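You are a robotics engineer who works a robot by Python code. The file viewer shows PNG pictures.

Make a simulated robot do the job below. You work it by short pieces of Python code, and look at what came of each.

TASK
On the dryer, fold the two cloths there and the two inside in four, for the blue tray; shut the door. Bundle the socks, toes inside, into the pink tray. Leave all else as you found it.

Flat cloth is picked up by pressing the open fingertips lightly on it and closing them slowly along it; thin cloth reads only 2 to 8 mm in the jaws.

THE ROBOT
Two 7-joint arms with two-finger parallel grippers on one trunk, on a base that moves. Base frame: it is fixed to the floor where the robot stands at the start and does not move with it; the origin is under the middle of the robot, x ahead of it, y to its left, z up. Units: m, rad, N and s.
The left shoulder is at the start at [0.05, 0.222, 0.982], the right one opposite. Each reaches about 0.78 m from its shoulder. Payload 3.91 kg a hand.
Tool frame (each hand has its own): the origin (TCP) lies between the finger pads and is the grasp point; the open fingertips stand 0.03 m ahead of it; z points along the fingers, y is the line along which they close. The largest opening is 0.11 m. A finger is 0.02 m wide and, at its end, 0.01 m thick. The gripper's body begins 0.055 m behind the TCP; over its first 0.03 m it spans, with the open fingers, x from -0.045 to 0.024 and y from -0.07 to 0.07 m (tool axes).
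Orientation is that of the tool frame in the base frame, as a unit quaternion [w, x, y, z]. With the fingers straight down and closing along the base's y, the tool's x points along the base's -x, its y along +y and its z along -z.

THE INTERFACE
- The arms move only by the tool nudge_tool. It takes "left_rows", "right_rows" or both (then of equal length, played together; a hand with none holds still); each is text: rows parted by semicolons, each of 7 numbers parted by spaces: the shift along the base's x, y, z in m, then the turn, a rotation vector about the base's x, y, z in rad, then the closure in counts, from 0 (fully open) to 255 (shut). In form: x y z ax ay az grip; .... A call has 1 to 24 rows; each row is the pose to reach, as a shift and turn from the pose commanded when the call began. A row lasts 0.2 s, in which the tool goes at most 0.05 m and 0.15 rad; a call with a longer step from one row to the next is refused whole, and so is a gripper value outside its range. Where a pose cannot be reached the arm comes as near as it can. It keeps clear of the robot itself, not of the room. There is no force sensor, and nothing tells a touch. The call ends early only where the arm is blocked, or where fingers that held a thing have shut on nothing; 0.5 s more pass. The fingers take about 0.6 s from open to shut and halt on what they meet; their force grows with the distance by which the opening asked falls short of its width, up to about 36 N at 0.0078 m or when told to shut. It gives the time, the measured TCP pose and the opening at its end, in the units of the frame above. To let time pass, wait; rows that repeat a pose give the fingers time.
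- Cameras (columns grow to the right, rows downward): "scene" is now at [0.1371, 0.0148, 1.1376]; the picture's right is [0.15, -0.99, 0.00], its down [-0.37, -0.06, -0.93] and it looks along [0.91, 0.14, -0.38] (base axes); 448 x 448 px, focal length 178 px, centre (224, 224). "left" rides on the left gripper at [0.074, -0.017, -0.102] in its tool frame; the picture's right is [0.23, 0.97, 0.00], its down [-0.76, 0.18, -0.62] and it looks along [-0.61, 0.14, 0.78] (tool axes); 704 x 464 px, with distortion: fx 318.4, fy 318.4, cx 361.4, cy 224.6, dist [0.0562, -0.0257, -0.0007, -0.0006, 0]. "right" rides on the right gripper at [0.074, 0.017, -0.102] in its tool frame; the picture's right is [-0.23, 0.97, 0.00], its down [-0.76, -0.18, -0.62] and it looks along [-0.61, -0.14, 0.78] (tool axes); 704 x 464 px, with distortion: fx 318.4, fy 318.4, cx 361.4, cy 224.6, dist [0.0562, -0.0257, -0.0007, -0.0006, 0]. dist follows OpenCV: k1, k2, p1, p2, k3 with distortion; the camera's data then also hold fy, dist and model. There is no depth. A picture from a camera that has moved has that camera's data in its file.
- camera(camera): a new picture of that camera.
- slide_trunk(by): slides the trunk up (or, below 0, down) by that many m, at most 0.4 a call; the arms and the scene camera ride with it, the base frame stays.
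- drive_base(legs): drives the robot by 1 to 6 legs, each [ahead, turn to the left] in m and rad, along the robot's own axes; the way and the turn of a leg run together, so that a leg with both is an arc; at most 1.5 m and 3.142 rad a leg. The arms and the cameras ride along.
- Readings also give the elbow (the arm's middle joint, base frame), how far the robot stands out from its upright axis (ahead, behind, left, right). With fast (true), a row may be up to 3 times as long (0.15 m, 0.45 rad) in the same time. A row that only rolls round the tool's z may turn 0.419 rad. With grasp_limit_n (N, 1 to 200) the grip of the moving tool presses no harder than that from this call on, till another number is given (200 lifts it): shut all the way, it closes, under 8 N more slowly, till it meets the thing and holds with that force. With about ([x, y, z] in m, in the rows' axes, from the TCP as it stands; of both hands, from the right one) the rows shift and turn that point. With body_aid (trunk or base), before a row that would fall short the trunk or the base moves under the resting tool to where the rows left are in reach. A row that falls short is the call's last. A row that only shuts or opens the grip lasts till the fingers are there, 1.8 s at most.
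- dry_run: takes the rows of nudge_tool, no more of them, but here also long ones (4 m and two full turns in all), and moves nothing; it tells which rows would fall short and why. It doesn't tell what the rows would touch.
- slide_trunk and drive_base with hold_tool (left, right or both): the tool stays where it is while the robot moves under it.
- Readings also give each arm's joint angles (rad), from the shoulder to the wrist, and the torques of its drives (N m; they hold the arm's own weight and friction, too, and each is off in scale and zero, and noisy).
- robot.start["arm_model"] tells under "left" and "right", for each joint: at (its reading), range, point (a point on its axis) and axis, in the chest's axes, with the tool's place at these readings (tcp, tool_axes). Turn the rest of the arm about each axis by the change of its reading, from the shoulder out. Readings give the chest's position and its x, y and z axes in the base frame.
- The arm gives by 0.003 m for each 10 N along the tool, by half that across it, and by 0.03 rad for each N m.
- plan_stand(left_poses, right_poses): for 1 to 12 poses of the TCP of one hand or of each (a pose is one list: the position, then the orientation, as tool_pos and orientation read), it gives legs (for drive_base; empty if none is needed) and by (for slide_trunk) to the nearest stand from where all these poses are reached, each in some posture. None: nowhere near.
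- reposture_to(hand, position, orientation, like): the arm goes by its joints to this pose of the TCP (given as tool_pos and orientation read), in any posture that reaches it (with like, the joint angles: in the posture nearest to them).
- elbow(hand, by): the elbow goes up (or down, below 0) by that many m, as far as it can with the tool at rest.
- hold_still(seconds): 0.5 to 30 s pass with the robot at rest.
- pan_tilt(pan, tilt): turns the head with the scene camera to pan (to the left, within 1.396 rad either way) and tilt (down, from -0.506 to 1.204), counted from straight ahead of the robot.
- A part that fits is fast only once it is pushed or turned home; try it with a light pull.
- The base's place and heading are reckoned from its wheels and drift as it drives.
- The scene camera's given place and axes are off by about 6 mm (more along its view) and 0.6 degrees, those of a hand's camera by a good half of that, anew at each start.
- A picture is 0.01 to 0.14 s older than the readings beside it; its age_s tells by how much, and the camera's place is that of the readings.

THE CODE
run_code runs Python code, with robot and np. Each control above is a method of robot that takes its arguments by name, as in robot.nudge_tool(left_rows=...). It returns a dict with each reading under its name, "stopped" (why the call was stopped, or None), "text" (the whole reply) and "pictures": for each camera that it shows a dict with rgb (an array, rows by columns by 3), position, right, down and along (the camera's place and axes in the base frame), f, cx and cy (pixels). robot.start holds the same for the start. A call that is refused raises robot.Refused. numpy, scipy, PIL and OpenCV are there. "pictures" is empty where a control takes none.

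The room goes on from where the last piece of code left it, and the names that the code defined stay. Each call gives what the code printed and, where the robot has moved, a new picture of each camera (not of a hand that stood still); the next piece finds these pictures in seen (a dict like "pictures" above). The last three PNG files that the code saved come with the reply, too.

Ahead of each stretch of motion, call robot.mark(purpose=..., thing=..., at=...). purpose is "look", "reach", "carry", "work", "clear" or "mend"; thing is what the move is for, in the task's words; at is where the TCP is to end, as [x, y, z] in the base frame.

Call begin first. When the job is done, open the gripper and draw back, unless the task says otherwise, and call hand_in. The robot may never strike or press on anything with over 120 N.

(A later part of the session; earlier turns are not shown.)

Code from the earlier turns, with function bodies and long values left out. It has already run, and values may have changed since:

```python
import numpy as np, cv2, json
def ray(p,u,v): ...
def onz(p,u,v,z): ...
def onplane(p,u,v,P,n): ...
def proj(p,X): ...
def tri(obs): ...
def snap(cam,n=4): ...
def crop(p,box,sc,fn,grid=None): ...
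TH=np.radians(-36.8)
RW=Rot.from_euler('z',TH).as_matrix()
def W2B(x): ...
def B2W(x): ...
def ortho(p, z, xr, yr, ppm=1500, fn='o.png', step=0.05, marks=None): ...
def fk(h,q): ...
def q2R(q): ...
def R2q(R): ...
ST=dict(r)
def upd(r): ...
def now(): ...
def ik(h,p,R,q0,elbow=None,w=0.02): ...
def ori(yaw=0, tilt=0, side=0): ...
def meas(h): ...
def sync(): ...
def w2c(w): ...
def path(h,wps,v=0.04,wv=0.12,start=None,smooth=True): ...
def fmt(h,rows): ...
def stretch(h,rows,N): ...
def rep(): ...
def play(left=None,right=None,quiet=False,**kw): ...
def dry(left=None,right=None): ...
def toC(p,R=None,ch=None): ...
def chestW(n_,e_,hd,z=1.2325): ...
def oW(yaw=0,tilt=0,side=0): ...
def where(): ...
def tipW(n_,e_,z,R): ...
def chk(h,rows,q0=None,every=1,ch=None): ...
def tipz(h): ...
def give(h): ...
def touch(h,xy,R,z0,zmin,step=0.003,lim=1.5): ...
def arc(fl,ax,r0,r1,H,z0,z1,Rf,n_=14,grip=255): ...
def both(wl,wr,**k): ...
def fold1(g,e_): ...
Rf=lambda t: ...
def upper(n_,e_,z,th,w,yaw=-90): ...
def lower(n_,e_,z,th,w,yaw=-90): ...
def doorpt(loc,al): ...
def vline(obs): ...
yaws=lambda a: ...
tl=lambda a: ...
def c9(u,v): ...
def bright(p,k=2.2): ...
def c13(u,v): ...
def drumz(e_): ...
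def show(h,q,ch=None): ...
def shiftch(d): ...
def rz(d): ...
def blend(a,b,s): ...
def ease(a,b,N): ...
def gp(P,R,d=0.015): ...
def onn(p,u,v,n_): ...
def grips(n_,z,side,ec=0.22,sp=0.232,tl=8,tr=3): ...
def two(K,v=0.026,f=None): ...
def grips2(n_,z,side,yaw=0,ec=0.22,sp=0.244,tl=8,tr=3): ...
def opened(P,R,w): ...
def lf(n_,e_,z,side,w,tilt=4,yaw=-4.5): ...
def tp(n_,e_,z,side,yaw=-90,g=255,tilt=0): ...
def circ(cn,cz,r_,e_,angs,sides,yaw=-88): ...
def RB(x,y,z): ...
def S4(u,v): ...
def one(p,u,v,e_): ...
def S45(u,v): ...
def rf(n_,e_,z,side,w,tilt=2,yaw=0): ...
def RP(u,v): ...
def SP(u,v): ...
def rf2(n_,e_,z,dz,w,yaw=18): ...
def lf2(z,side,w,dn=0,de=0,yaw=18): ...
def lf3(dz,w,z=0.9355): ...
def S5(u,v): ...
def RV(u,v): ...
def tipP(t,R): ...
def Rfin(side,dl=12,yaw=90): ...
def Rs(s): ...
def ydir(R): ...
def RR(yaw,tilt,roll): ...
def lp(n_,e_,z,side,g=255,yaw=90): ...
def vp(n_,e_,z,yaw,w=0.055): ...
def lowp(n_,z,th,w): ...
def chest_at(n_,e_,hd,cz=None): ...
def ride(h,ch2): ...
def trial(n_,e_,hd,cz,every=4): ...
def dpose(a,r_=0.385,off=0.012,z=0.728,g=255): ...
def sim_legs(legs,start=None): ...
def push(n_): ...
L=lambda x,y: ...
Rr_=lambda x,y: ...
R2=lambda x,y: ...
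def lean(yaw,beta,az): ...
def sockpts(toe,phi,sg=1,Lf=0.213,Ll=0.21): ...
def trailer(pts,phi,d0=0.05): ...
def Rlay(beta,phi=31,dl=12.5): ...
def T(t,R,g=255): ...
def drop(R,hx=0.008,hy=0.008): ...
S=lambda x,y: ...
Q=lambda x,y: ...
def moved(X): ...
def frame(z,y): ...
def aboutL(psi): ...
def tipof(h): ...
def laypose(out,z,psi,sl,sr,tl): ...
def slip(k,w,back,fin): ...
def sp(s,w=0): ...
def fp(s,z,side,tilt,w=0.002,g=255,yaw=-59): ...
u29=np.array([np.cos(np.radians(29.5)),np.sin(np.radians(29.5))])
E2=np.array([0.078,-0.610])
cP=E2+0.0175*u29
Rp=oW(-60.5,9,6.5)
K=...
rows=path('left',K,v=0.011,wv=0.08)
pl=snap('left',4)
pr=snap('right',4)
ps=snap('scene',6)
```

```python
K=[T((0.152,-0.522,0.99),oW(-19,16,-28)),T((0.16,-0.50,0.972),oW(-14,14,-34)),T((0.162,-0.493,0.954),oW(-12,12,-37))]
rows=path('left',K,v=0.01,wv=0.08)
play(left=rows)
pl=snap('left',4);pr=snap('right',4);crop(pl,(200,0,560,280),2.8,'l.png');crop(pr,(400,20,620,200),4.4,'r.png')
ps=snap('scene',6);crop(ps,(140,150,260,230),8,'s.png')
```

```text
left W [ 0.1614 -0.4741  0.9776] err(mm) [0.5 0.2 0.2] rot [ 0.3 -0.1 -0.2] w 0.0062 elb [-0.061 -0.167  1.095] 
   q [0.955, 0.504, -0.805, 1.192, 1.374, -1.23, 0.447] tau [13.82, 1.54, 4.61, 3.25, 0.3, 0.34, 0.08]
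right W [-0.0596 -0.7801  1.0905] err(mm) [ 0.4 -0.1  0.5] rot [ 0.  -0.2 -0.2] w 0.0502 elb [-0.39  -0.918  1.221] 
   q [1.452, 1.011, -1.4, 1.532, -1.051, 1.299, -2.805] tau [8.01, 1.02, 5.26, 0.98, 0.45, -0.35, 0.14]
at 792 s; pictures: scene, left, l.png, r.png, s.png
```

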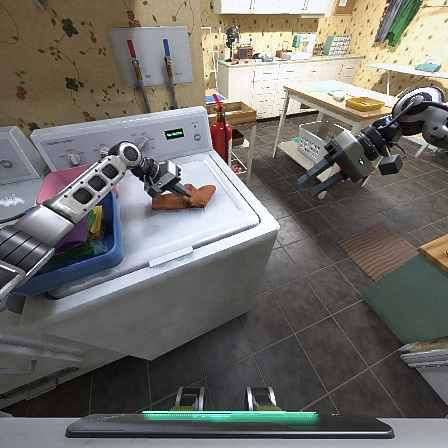

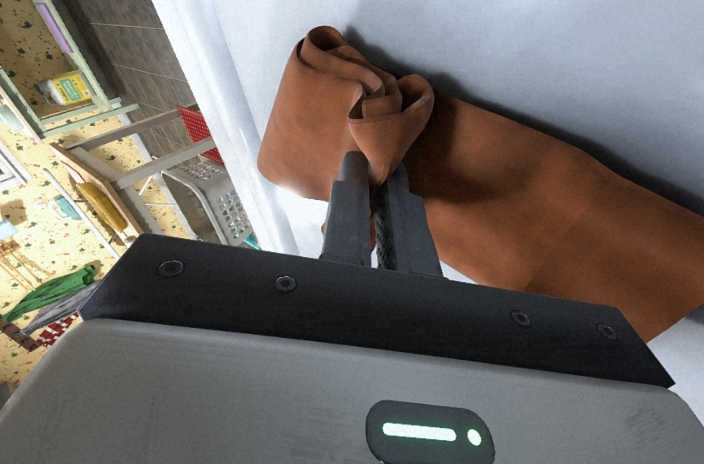

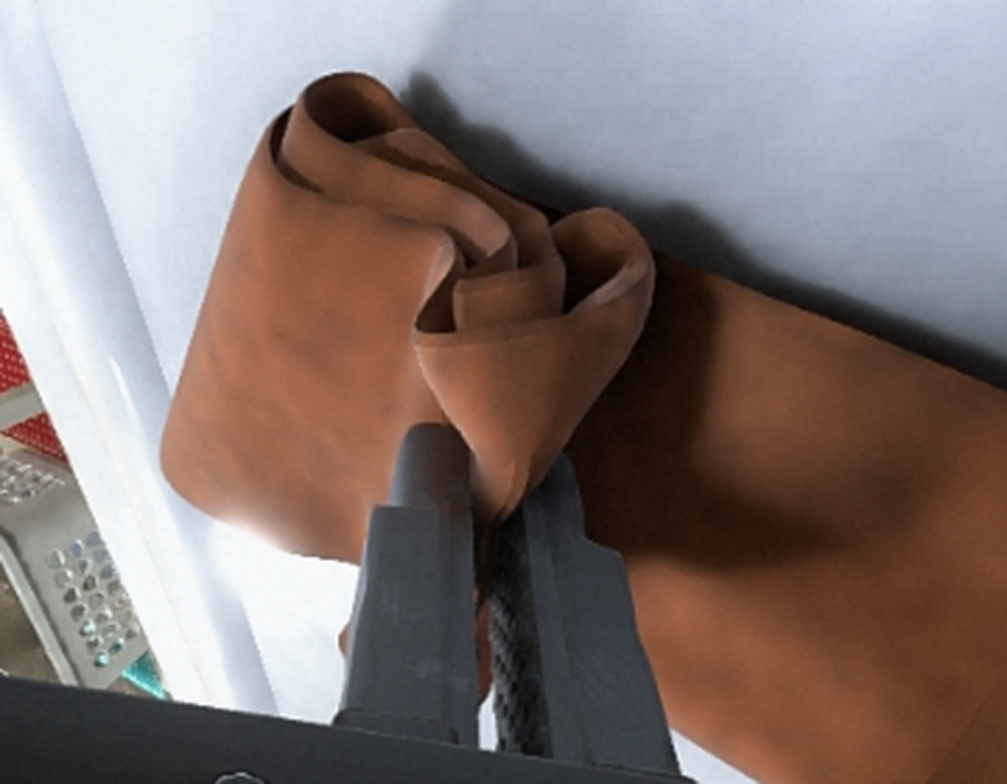

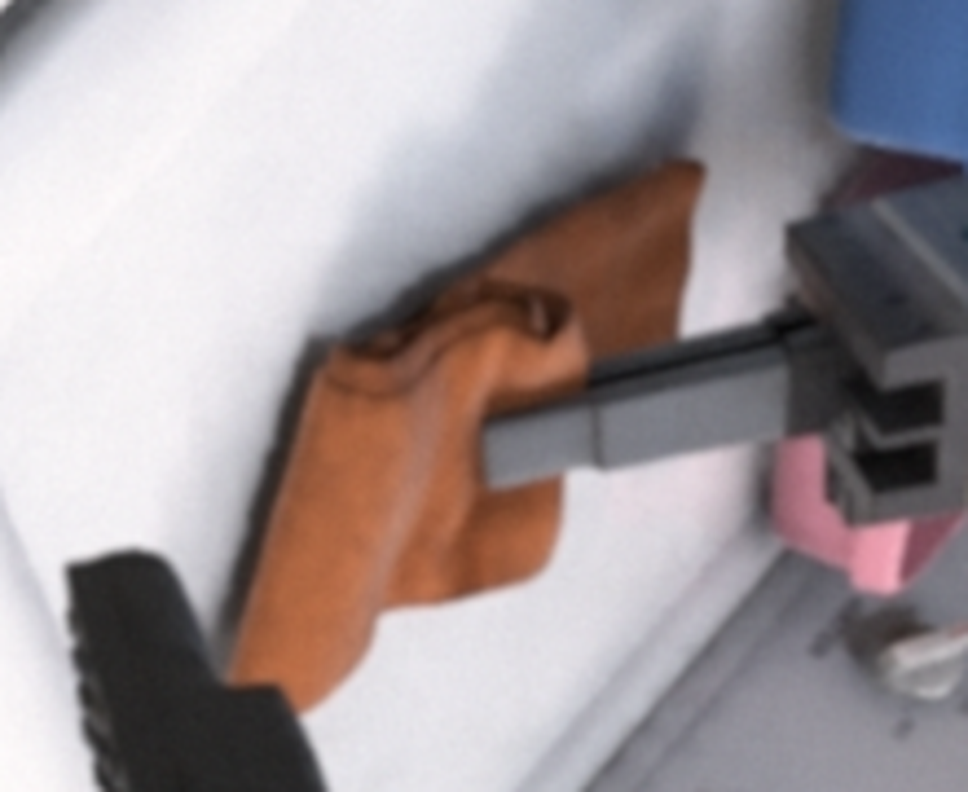

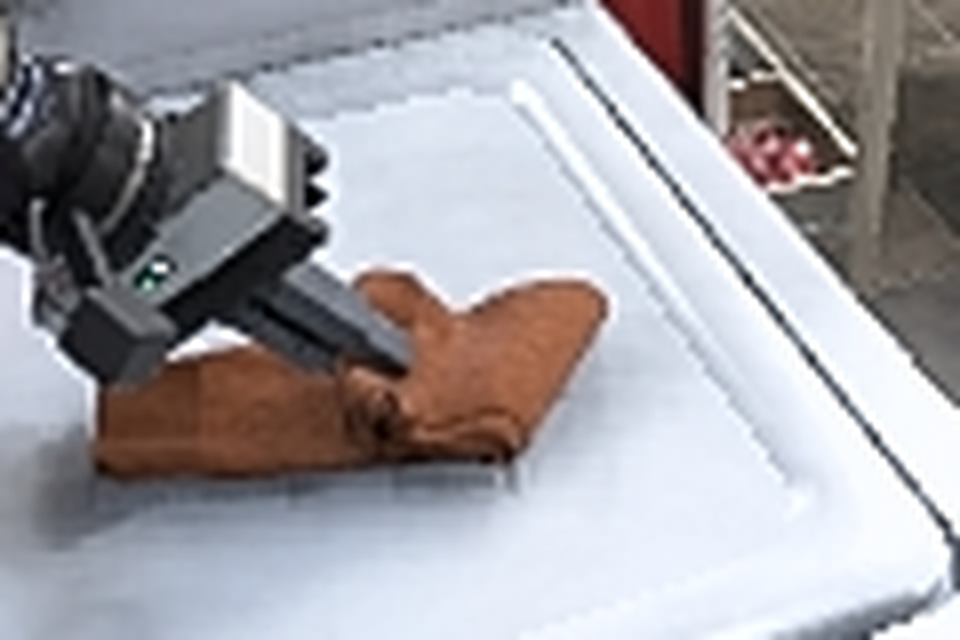

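```python
a=T((0.163,-0.489,0.948),oW(-12,12,-38))
rows=path('left',[a],v=0.005)
P,R,_=a;w=0.024;Po=P-R[:,1]*(w-0.0062)/2;g_=w2c(w);fw=RW@np.array([0.2,0.98,0]);bk=-R[:,2]
K=[(Po,R,g_,0.004,3),(Po,R,g_,0.03,1),(Po+0.016*bk+0.01*fw,R,g_,0.007),(Po+0.036*bk+0.014*fw,oW(-12,12,-28),g_,0.012),T((0.185,-0.41,1.005),oW(-12,12,-10),w2c(0.045))]
rows2=path('left',K,v=0.02,start=rows[-1])
r=dry(left=rows+rows2)
if 'every row' in r['text']:
    play(left=rows,quiet=True)
    robot.mark(purpose='clear',thing='socks',at=[float(v) for v in rows2[-1][0]])
    play(left=rows2)
    ps=snap('scene',6);pl=snap('left',4);pr=snap('right',4);crop(pr,(400,20,620,200),4.4,'r.png')
    ortho(ps,0.94,(0.04,0.30),(-0.64,-0.30),2800,'o.png',0.02);
    ortho(pl,0.938,(0.04,0.30),(-0.64,-0.30),2800,'o2.png',0.02);
```

```text
every row is in reach
left W [ 0.1801 -0.4032  1.0345] err(mm) [0.  0.5 0.6] rot [-0.1 -0.1 -0.3] w 0.0454 elb [-0.039 -0.153  1.153] 
   q [1.187, 0.59, -0.972, 1.297, 1.152, -1.555, 0.672] tau [14.28, 1.05, 5.28, 2.43, -0.07, 0.02, -0.08]
right W [-0.0595 -0.7801  1.0905] err(mm) [ 0.5 -0.1  0.5] rot [ 0.  -0.2 -0.2] w 0.0502 elb [-0.39  -0.918  1.221] 
   q [1.454, 1.011, -1.4, 1.532, -1.051, 1.3, -2.805] tau [7.95, 1.2, 5.35, 0.92, 0.47, -0.34, 0.15]
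at 796 s; pictures: scene, left, r.png, o.png, o2.png
```

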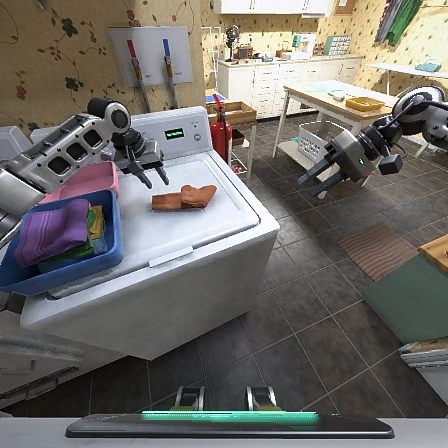

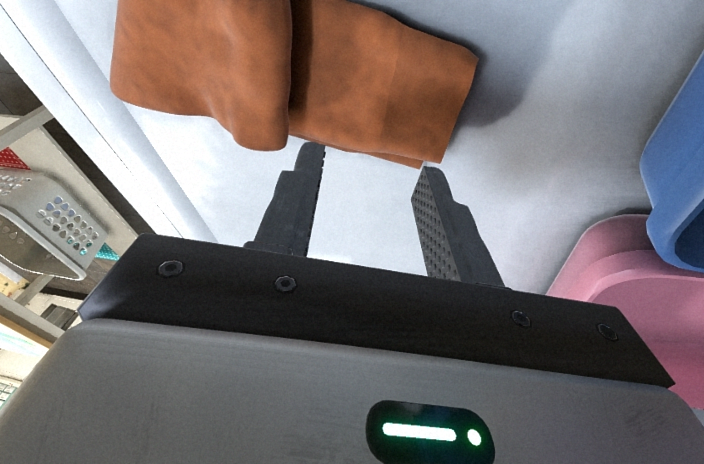

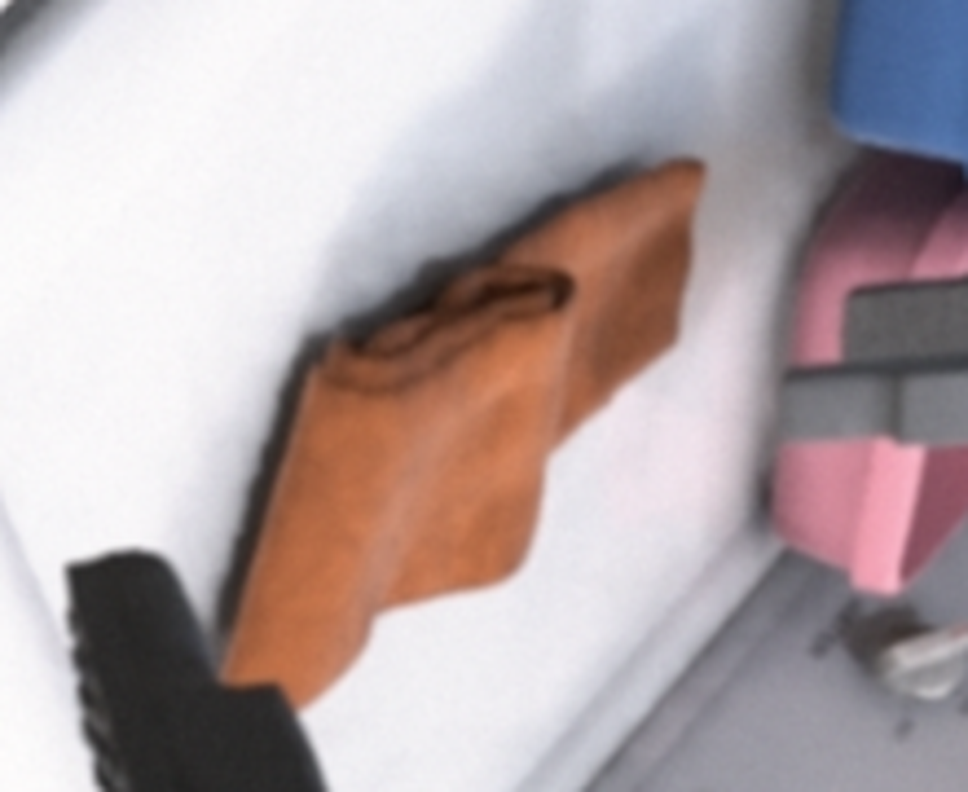

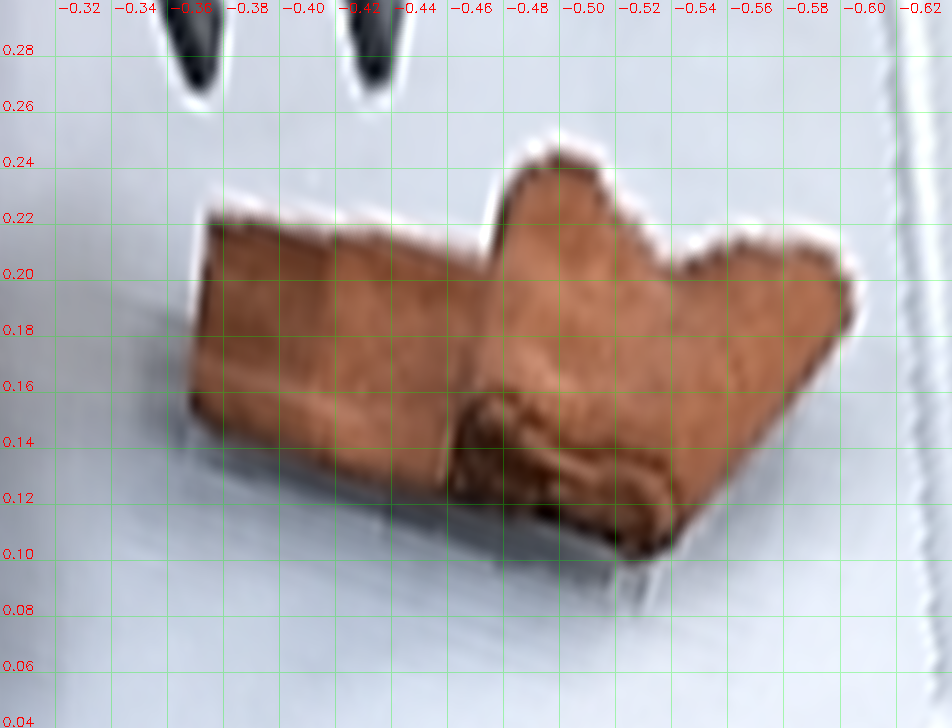

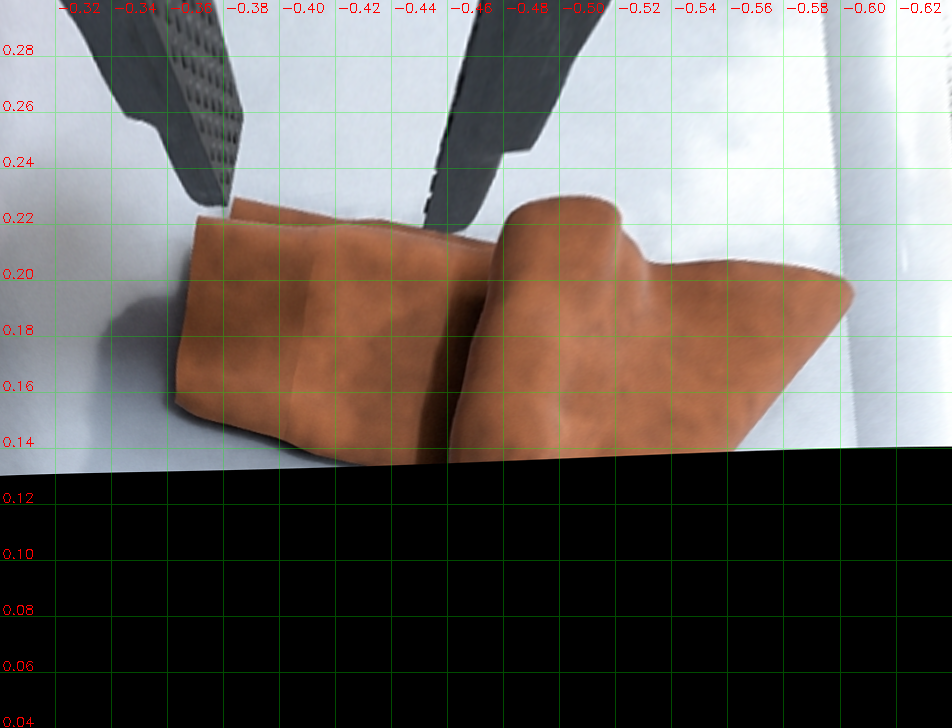

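```python
u3=np.array([np.cos(np.radians(55)),np.sin(np.radians(55))])
E3=np.array([0.152,-0.568]);cP=E3+0.0165*u3
Rp=oW(-35,12,8)
rows=path('left',[T((0.172,-0.50,1.005),oW(-27,12,2),w2c(0.046)),T((*cP,0.98),Rp,w2c(0.047)),(*T((*cP,0.96),Rp,w2c(0.047)),0.015)],v=0.028)
chk('left',rows,every=2)
robot.mark(purpose='reach',thing='socks',at=[float(v) for v in T((*cP,0.936),Rp)[0]])
play(left=rows,quiet=True)
pl=snap('left',4);crop(pl,(200,20,560,280),2.8,'l0.png')
ortho(pl,0.942,(0.06,0.26),(-0.66,-0.44),4000,'o2.png',0.02,marks=[cP-0.0235*u3,cP+0.0235*u3]);
```

```text
0 [ 0.177 -0.427  1.034] [ 1.22  0.52 -1.01  1.26  1.12 -1.57  0.66] err 0.0000 0.000 elb [-0.03 -0.18  1.16]
2 [ 0.169 -0.474  1.034] [ 1.28  0.36 -1.09  1.15  1.06 -1.6   0.6 ] err 0.0000 0.000 elb [-0.03 -0.22  1.17]
4 [ 0.162 -0.517  1.026] [ 1.32  0.22 -1.16  1.02  1.   -1.59  0.54] err 0.0000 0.000 elb [-0.03 -0.27  1.17]
6 [ 0.154 -0.554  1.009] [ 1.33  0.08 -1.22  0.88  0.96 -1.54  0.49] err 0.0000 0.000 elb [-0.04 -0.31  1.17]
8 [ 0.154 -0.554  0.989] [ 1.3   0.08 -1.23  0.86  0.94 -1.5   0.48] err 0.0000 0.000 elb [-0.05 -0.31  1.17]
at 798 s; pictures: scene, left, l0.png, o2.png
```

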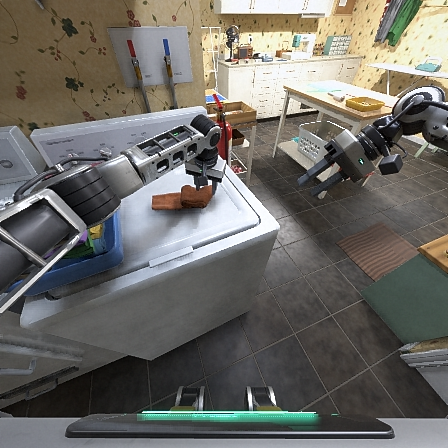

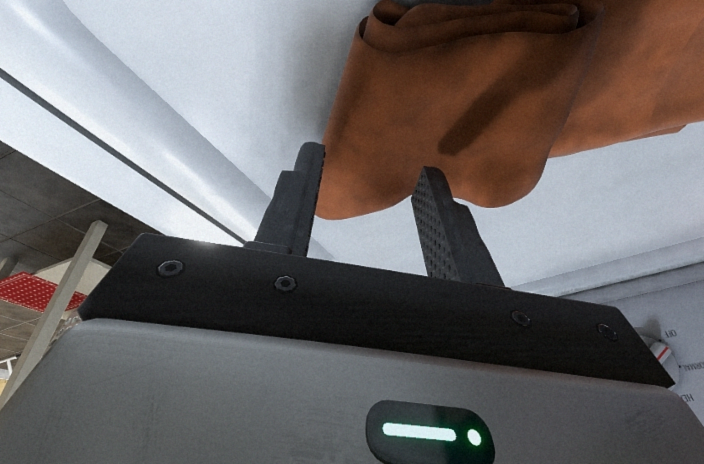

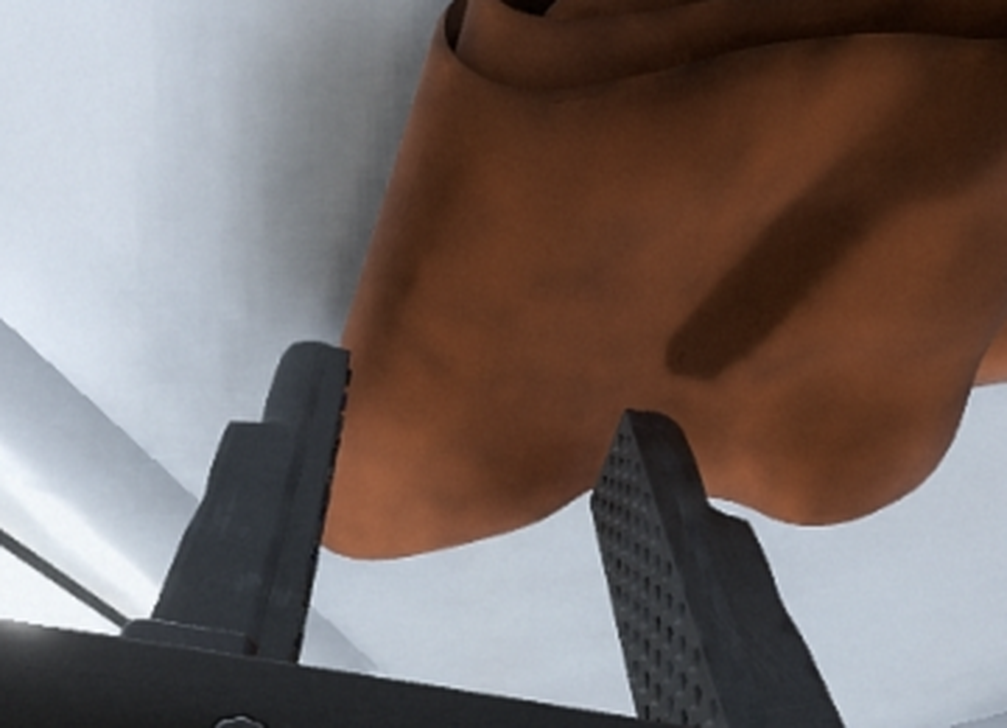

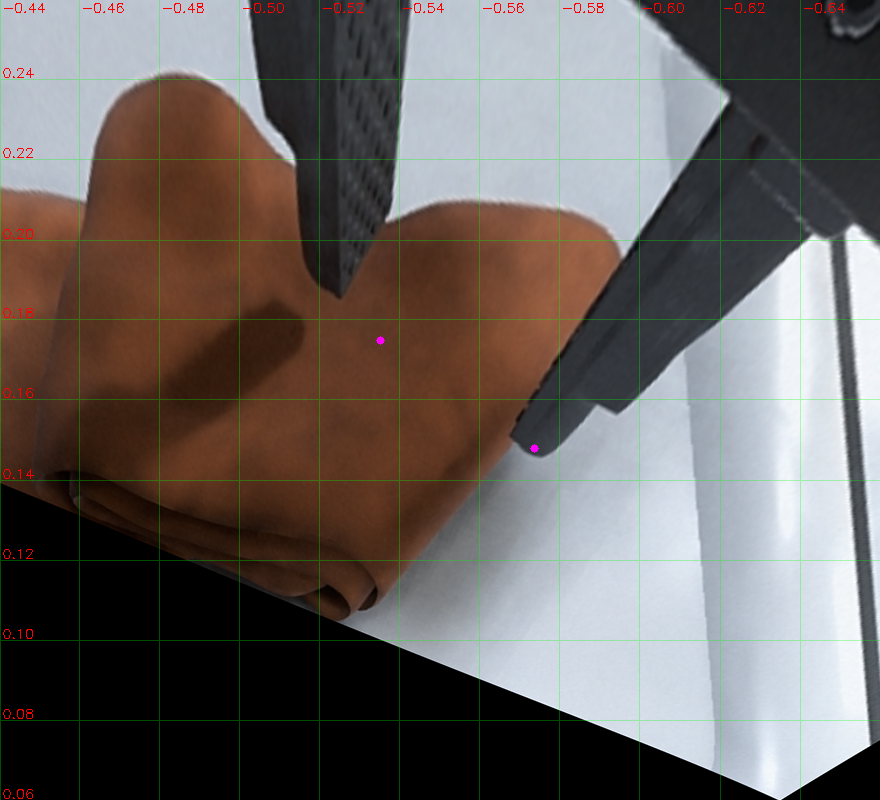

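```python
cP=cP+0.006*np.array([-u3[1],u3[0]])
z=touch('left',cP,Rp,0.9365,0.928,step=0.002,lim=1.6)
zc=tipz('left')-0.002
rows=[]
for w,sd in [(0.043,8),(0.039,8.5),(0.035,9.5),(0.03,10.5),(0.026,12),(0.022,13),(0.018,14),(0.014,15),(0.008,15),(0.0,15),(0.0,15)]:
    rows.append(T((*cP,zc),oW(-35,12,sd),w2c(w)))
play(left=rows)
pl=snap('left',4);pr=snap('right',4);crop(pl,(200,20,560,280),2.8,'l.png');crop(pr,(400,20,620,200),4.4,'r.png')
ps=snap('scene',6);ortho(ps,0.935,(0.04,0.30),(-0.64,-0.30),2800,'o.png',0.02);
```

```text
cmd 0.9365 tip 0.9381 give 1.5 [14.06, -0.49, 3.39, 2.14, -0.25, -0.28, -0.05] [ 0.1 -0.3 -0. ]
cmd 0.9345 tip 0.9372 give 2.6 [13.29, -1.6, 3.21, 1.35, -0.23, -0.03, -0.1] [ 0.2 -0.4 -0. ]
left W [ 0.1477 -0.5544  0.9671] err(mm) [ 0.6 -0.4  3.6] rot [-0.1 -0.3 -0.1] w 0.0084 elb [-0.053 -0.322  1.157] 
   q [1.278, 0.028, -1.309, 0.843, 0.85, -1.511, 0.553] tau [12.5, -1.36, 2.84, 1.75, 0.16, -0.17, -0.13]
right W [-0.0601 -0.7799  1.0908] err(mm) [-0.1  0.1  0.8] rot [-0.  -0.3 -0.2] w 0.0502 elb [-0.39  -0.918  1.221] 
   q [1.454, 1.011, -1.4, 1.532, -1.051, 1.3, -2.805] tau [7.96, 1.29, 5.11, 0.96, 0.43, -0.35, 0.15]
at 802 s; pictures: scene, left, l.png, r.png, o.png
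```

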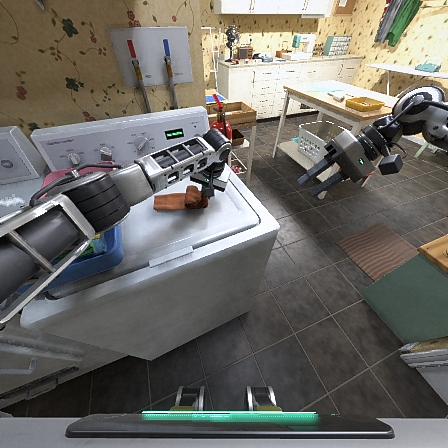

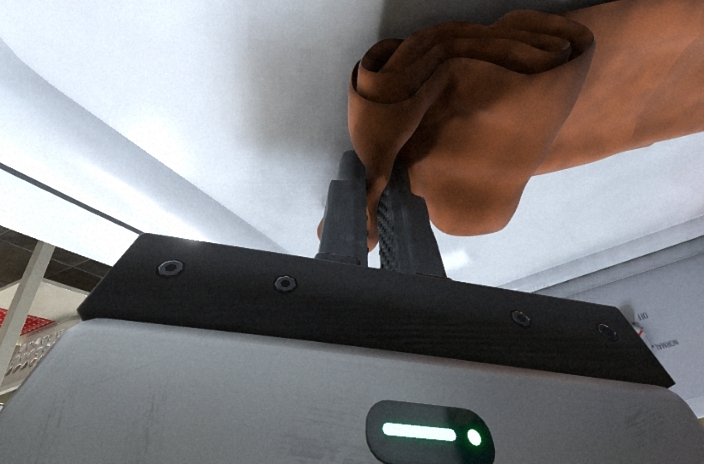

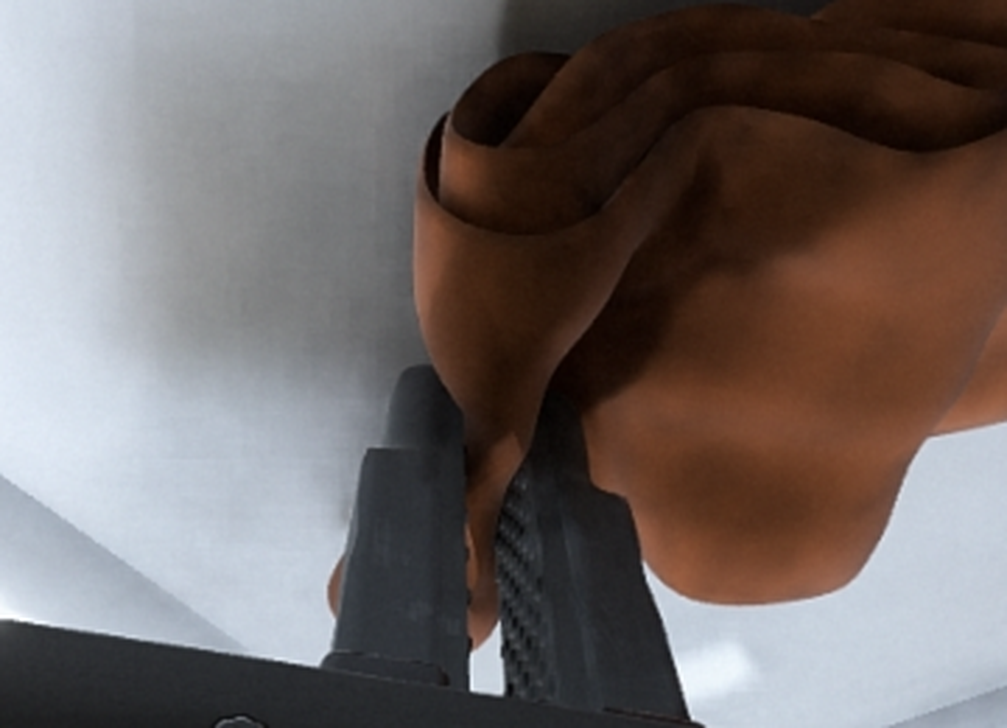

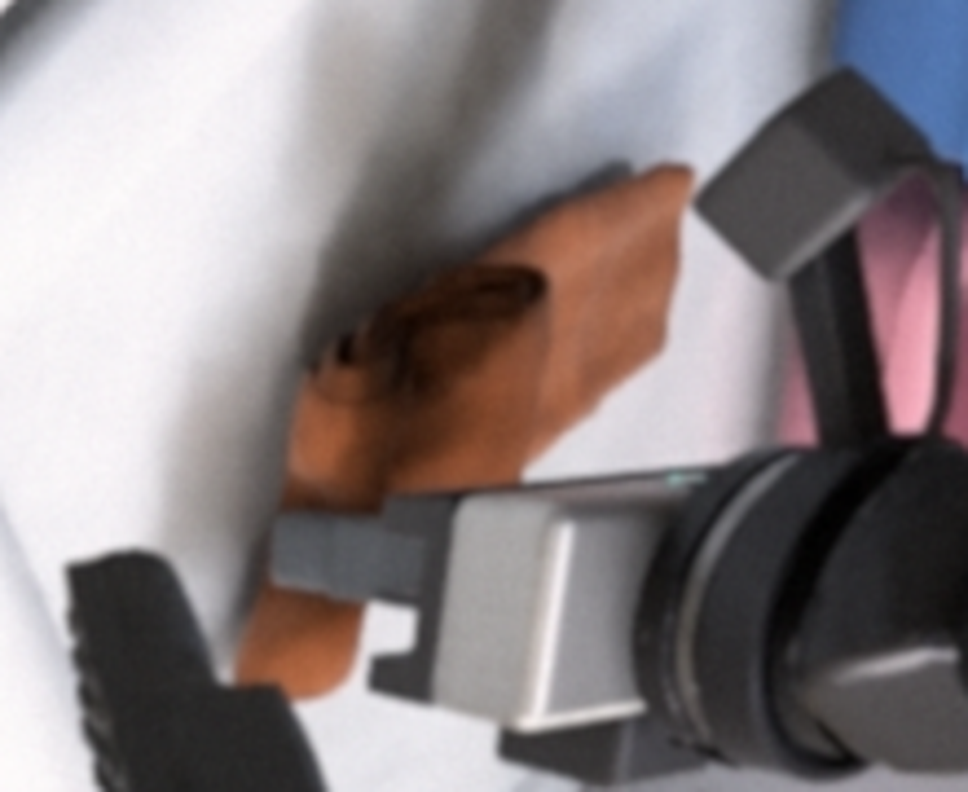

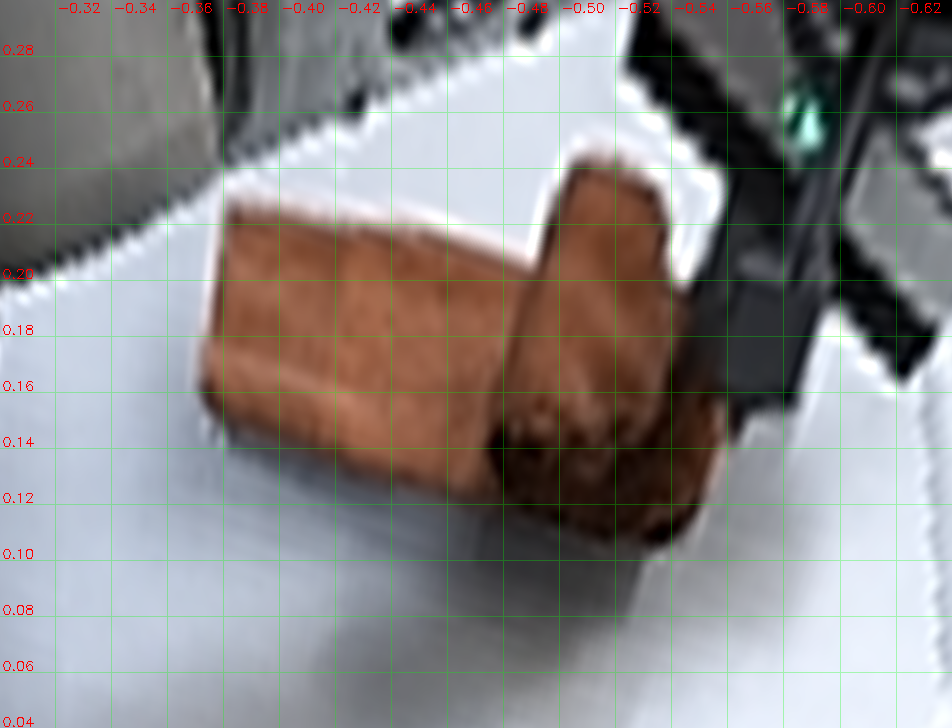

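```python
K=[T((0.157,-0.549,0.955),oW(-33,12,9)),T((0.161,-0.536,0.982),oW(-28,13,0)),T((0.167,-0.511,1.002),oW(-20,14,-12)),T((0.174,-0.48,1.005),oW(-12,14,-22)),T((0.180,-0.452,0.992),oW(-6,13,-30)),T((0.184,-0.432,0.972),oW(-3,12,-36)),T((0.186,-0.424,0.957),oW(-2,12,-38))]
rows=path('left',K,v=0.011,wv=0.08)
r=dry(left=rows)
if 'every row' in r['text']:
    robot.mark(purpose='work',thing='socks',at=[float(v) for v in rows[-1][0]])
    play(left=rows)
    pl=snap('left',4);pr=snap('right',4);crop(pl,(200,0,560,280),2.8,'l.png');crop(pr,(420,20,640,200),4.4,'r.png')
    ps=snap('scene',6);crop(ps,(120,150,240,230),8,'s.png')
```

```text
every row is in reach
left W [ 0.1821 -0.4048  0.9804] err(mm) [0.3 0.6 0.3] rot [-0.1 -0.2 -0.1] w 0.0076 elb [-0.076 -0.117  1.094] 
   q [0.869, 0.665, -0.726, 1.292, 1.382, -1.178, 0.529] tau [12.38, 2.1, 4.81, 3.02, 0.18, 0.39, -0.03]
right W [-0.0596 -0.78    1.0906] err(mm) [ 0.4 -0.   0.6] rot [-0.  -0.3 -0.2] w 0.0502 elb [-0.39  -0.918  1.221] 
   q [1.452, 1.011, -1.401, 1.532, -1.051, 1.299, -2.805] tau [8.03, 1.05, 5.31, 0.98, 0.44, -0.35, 0.14]
at 807 s; pictures: scene, left, l.png, r.png, s.png
```

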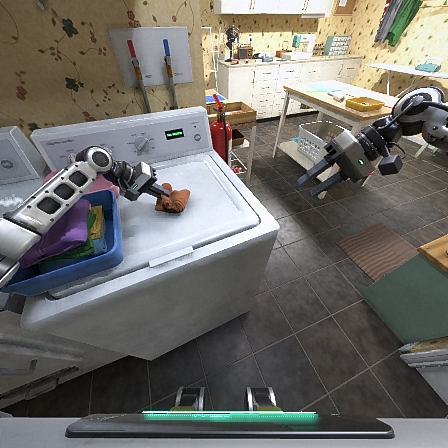

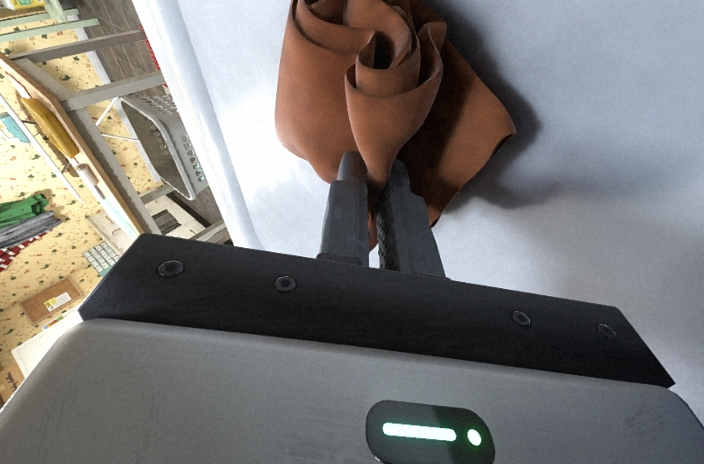

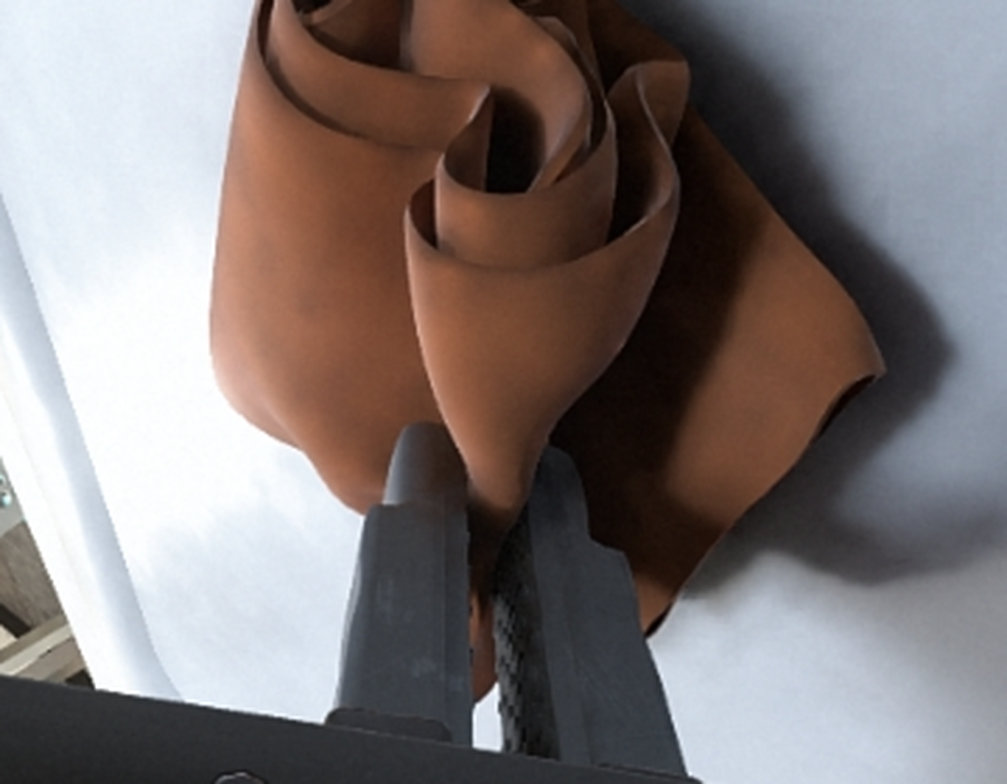

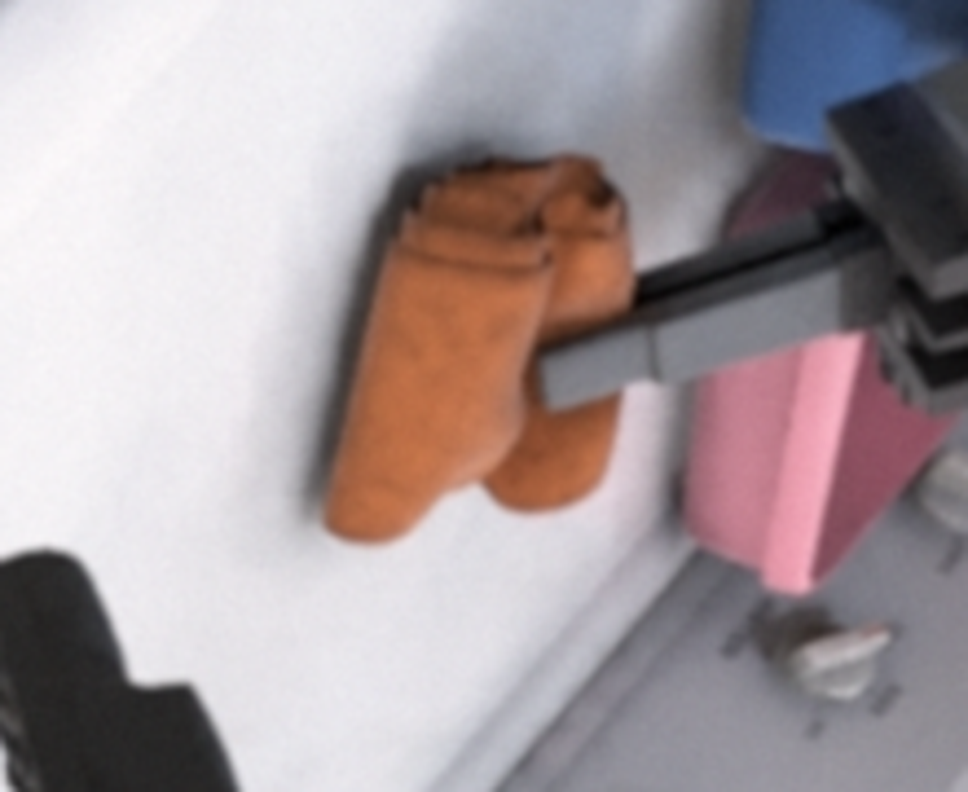

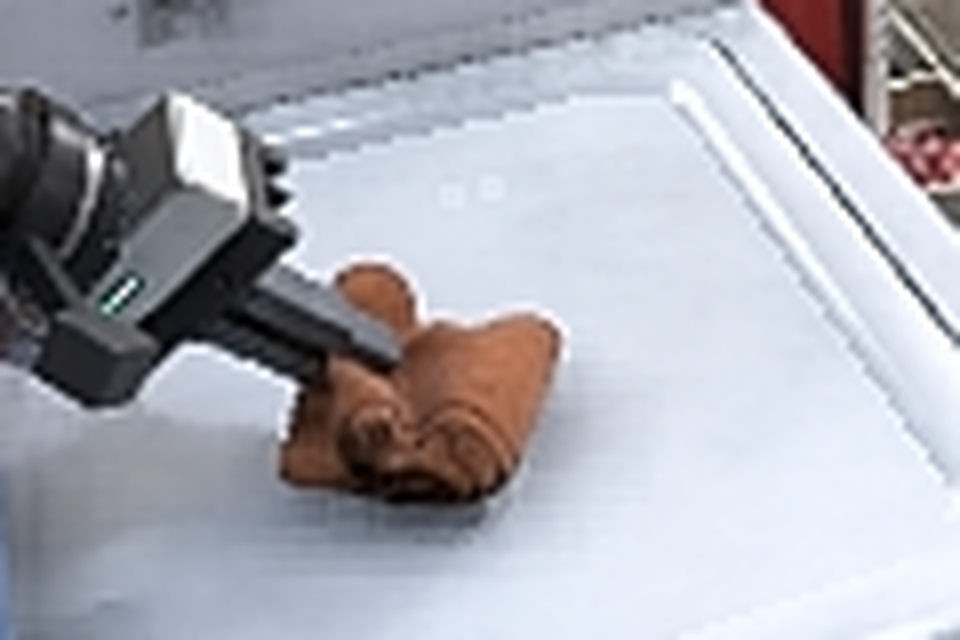

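```python
a=T((0.187,-0.407,0.95),oW(-4,12,-39))
rows=path('left',[T((0.187,-0.413,0.956),oW(-3,12,-39)),a],v=0.006)
P,R,_=a;w=0.026;Po=P-R[:,1]*(w-0.0076)/2;g_=w2c(w);fw=RW@np.array([0.1,0.99,0]);bk=-R[:,2]
K=[(Po,R,g_,0.004,3),(Po,R,g_,0.03,1),(Po+0.016*bk+0.008*fw,R,g_,0.007),(Po+0.038*bk+0.008*fw,oW(-4,12,-26),g_,0.012),T((0.185,-0.42,1.02),oW(-10,22,-4),w2c(0.08))]
rows2=path('left',K,v=0.02,start=rows[-1])
r=dry(left=rows+rows2)
if 'every row' in r['text']:
    play(left=rows,quiet=True)
    robot.mark(purpose='clear',thing='socks',at=[float(v) for v in rows2[-1][0]])
    play(left=rows2)
    ps=snap('scene',6);pl=snap('left',4);pr=snap('right',4);crop(pr,(420,20,640,200),4.4,'r.png')
    crop(ps,(120,150,240,230),8,'s.png')
    ortho(ps,0.945,(0.04,0.30),(-0.60,-0.26),2800,'o.png',0.02);
```

```text
every row is in reach
left W [ 0.1744 -0.4157  1.0482] err(mm) [0.  0.3 0.5] rot [-0.1 -0.3 -0.1] w 0.0794 elb [-0.041 -0.153  1.15 ] 
   q [1.178, 0.592, -1.011, 1.475, 0.942, -1.555, 0.86] tau [14.04, 0.09, 5.38, 2.27, -0.26, 0.21, -0.16]
right W [-0.0595 -0.7801  1.0906] err(mm) [ 0.5 -0.1  0.6] rot [-0.1 -0.1 -0.2] w 0.0502 elb [-0.39  -0.918  1.221] 
   q [1.452, 1.011, -1.4, 1.532, -1.051, 1.299, -2.805] tau [7.88, 1.24, 5.33, 0.89, 0.48, -0.36, 0.13]
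at 812 s; pictures: scene, left, r.png, s.png, o.png
```

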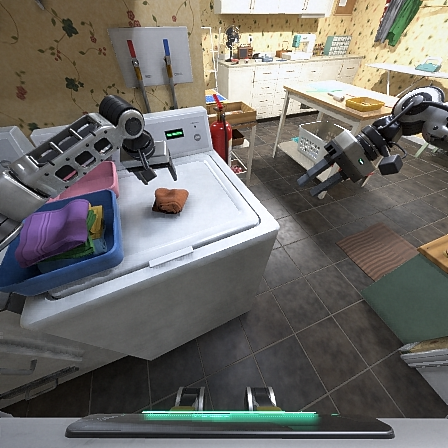

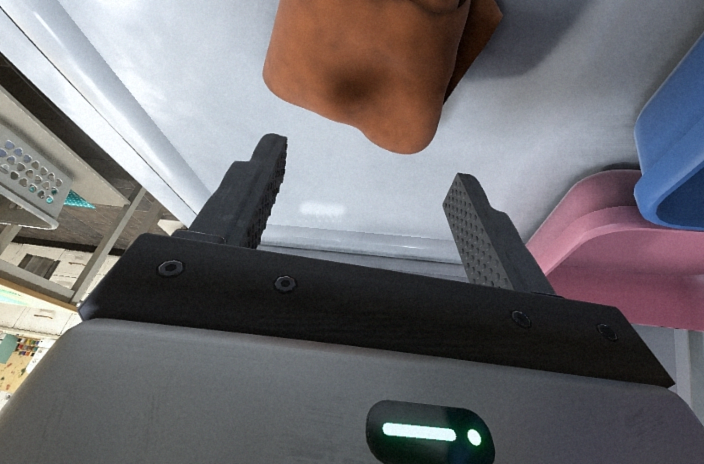

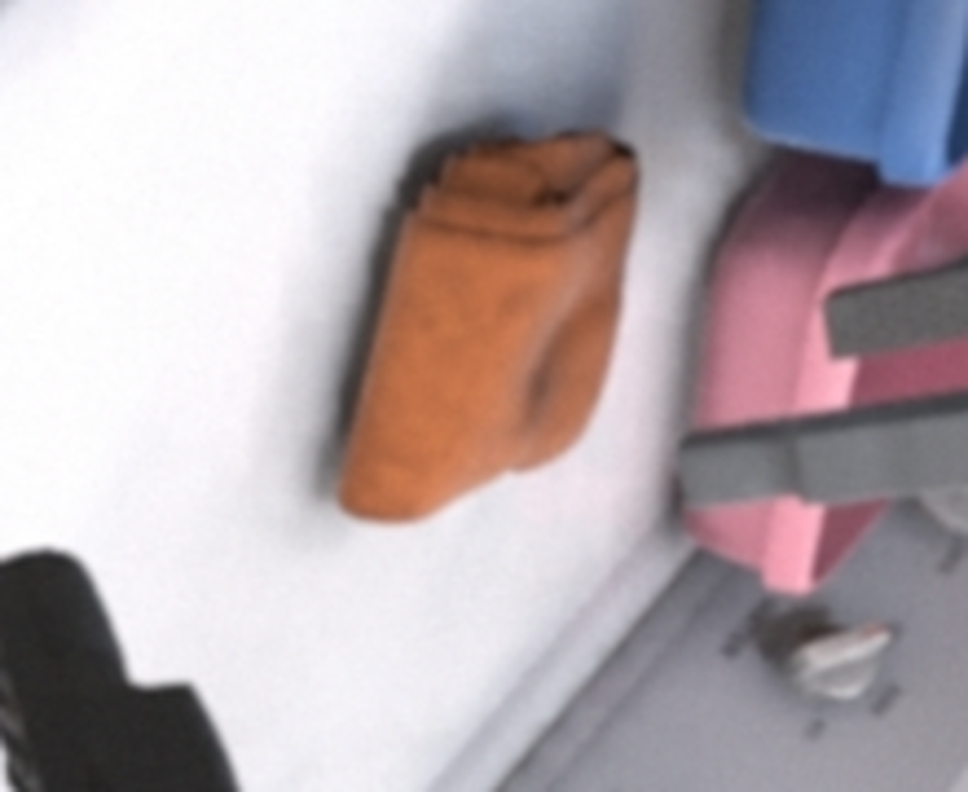

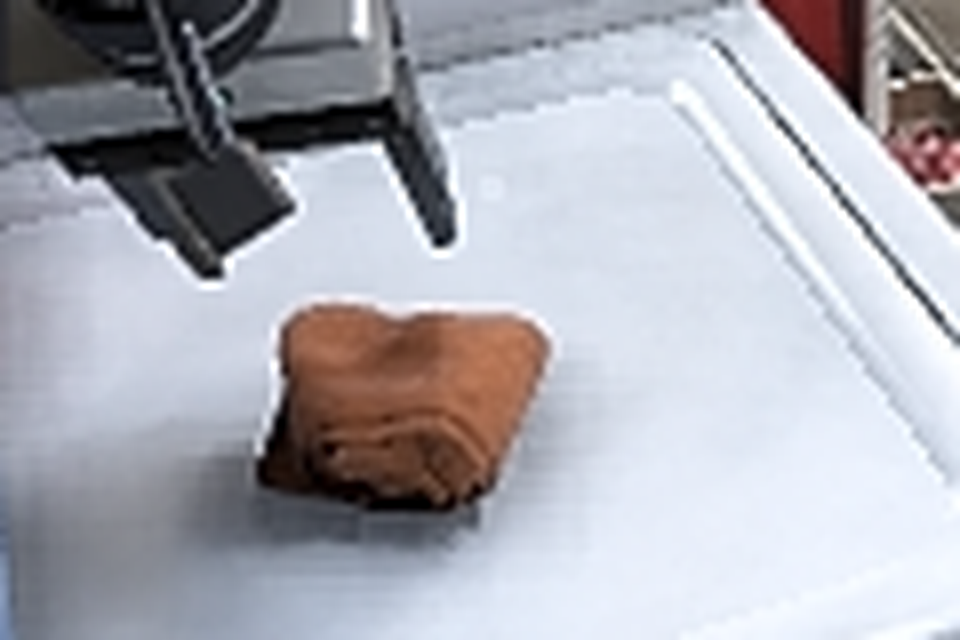

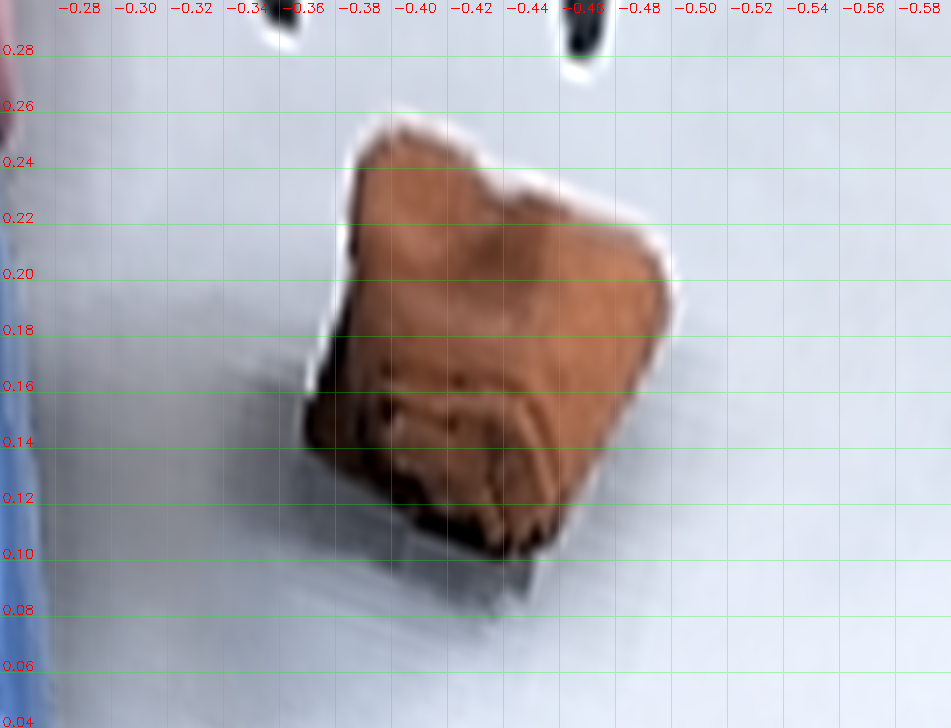

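```python
ortho(ps,1.0,(0.1,0.5),(-0.35,0.05),2200,'o.png',0.05);
ortho(pl,1.0,(0.1,0.5),(-0.35,0.05),2200,'o2.png',0.05);
b=B2W([*ST['robot x, y, heading'][:2],0]);hd=np.degrees(ST['robot x, y, heading'][2]-TH)
for adv,dh,cz in [(0,0,1.238),(0,0,1.14),(0.045,0,1.238),(0.045,0,1.16),(0.0,-15,1.238)]:
    ch2=chest_at(b[0]+adv*np.cos(np.radians(hd)),b[1]+adv*np.sin(np.radians(hd)),hd+dh,cz)
    for tl in (15,22):
        R=oW(0,tl,0);q,ep,e2,pts=ik('left',*toC(tipW(0.335,-0.15,0.945,R),R,ch2),np.array(ST['left_joint angles']),w=0.01)
        print(adv,dh,cz,tl,q.round(2),round(ep,4),round(e2,3))
```

```text
0 0 1.238 15 [ 1.37  0.5  -0.88  0.14  0.97 -1.17 -0.05] 0.0105 0.045
0 0 1.238 22 [ 1.27  0.62 -0.93  0.41  1.03 -1.14  0.08] 0.0 0.0
0 0 1.14 15 [ 1.56  0.51 -0.93  0.14  0.95 -1.34 -0.05] 0.0071 0.033
0 0 1.14 22 [ 1.41  0.69 -0.94  0.55  1.   -1.35  0.13] 0.0 0.0
0.045 0 1.238 15 [ 1.18  0.77 -0.92  0.68  1.07 -1.32  0.18] 0.0 0.0
0.045 0 1.238 22 [ 1.08  0.88 -0.92  0.93  1.06 -1.22  0.31] 0.0 0.0
0.045 0 1.16 15 [ 1.32  0.8  -0.92  0.75  1.06 -1.49  0.2 ] 0.0 0.0
0.045 0 1.16 22 [ 1.21  0.91 -0.9   0.99  1.06 -1.39  0.31] 0.0 0.0
0.0 -15 1.238 15 [ 1.06  1.05 -0.84  0.66  1.17 -1.29  0.14] 0.0 0.0
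0.0 -15 1.238 22 [ 0.92  1.18 -0.86  0.91  1.22 -1.14  0.29] 0.0 0.0
at 812 s; pictures: o.png, o2.png
```

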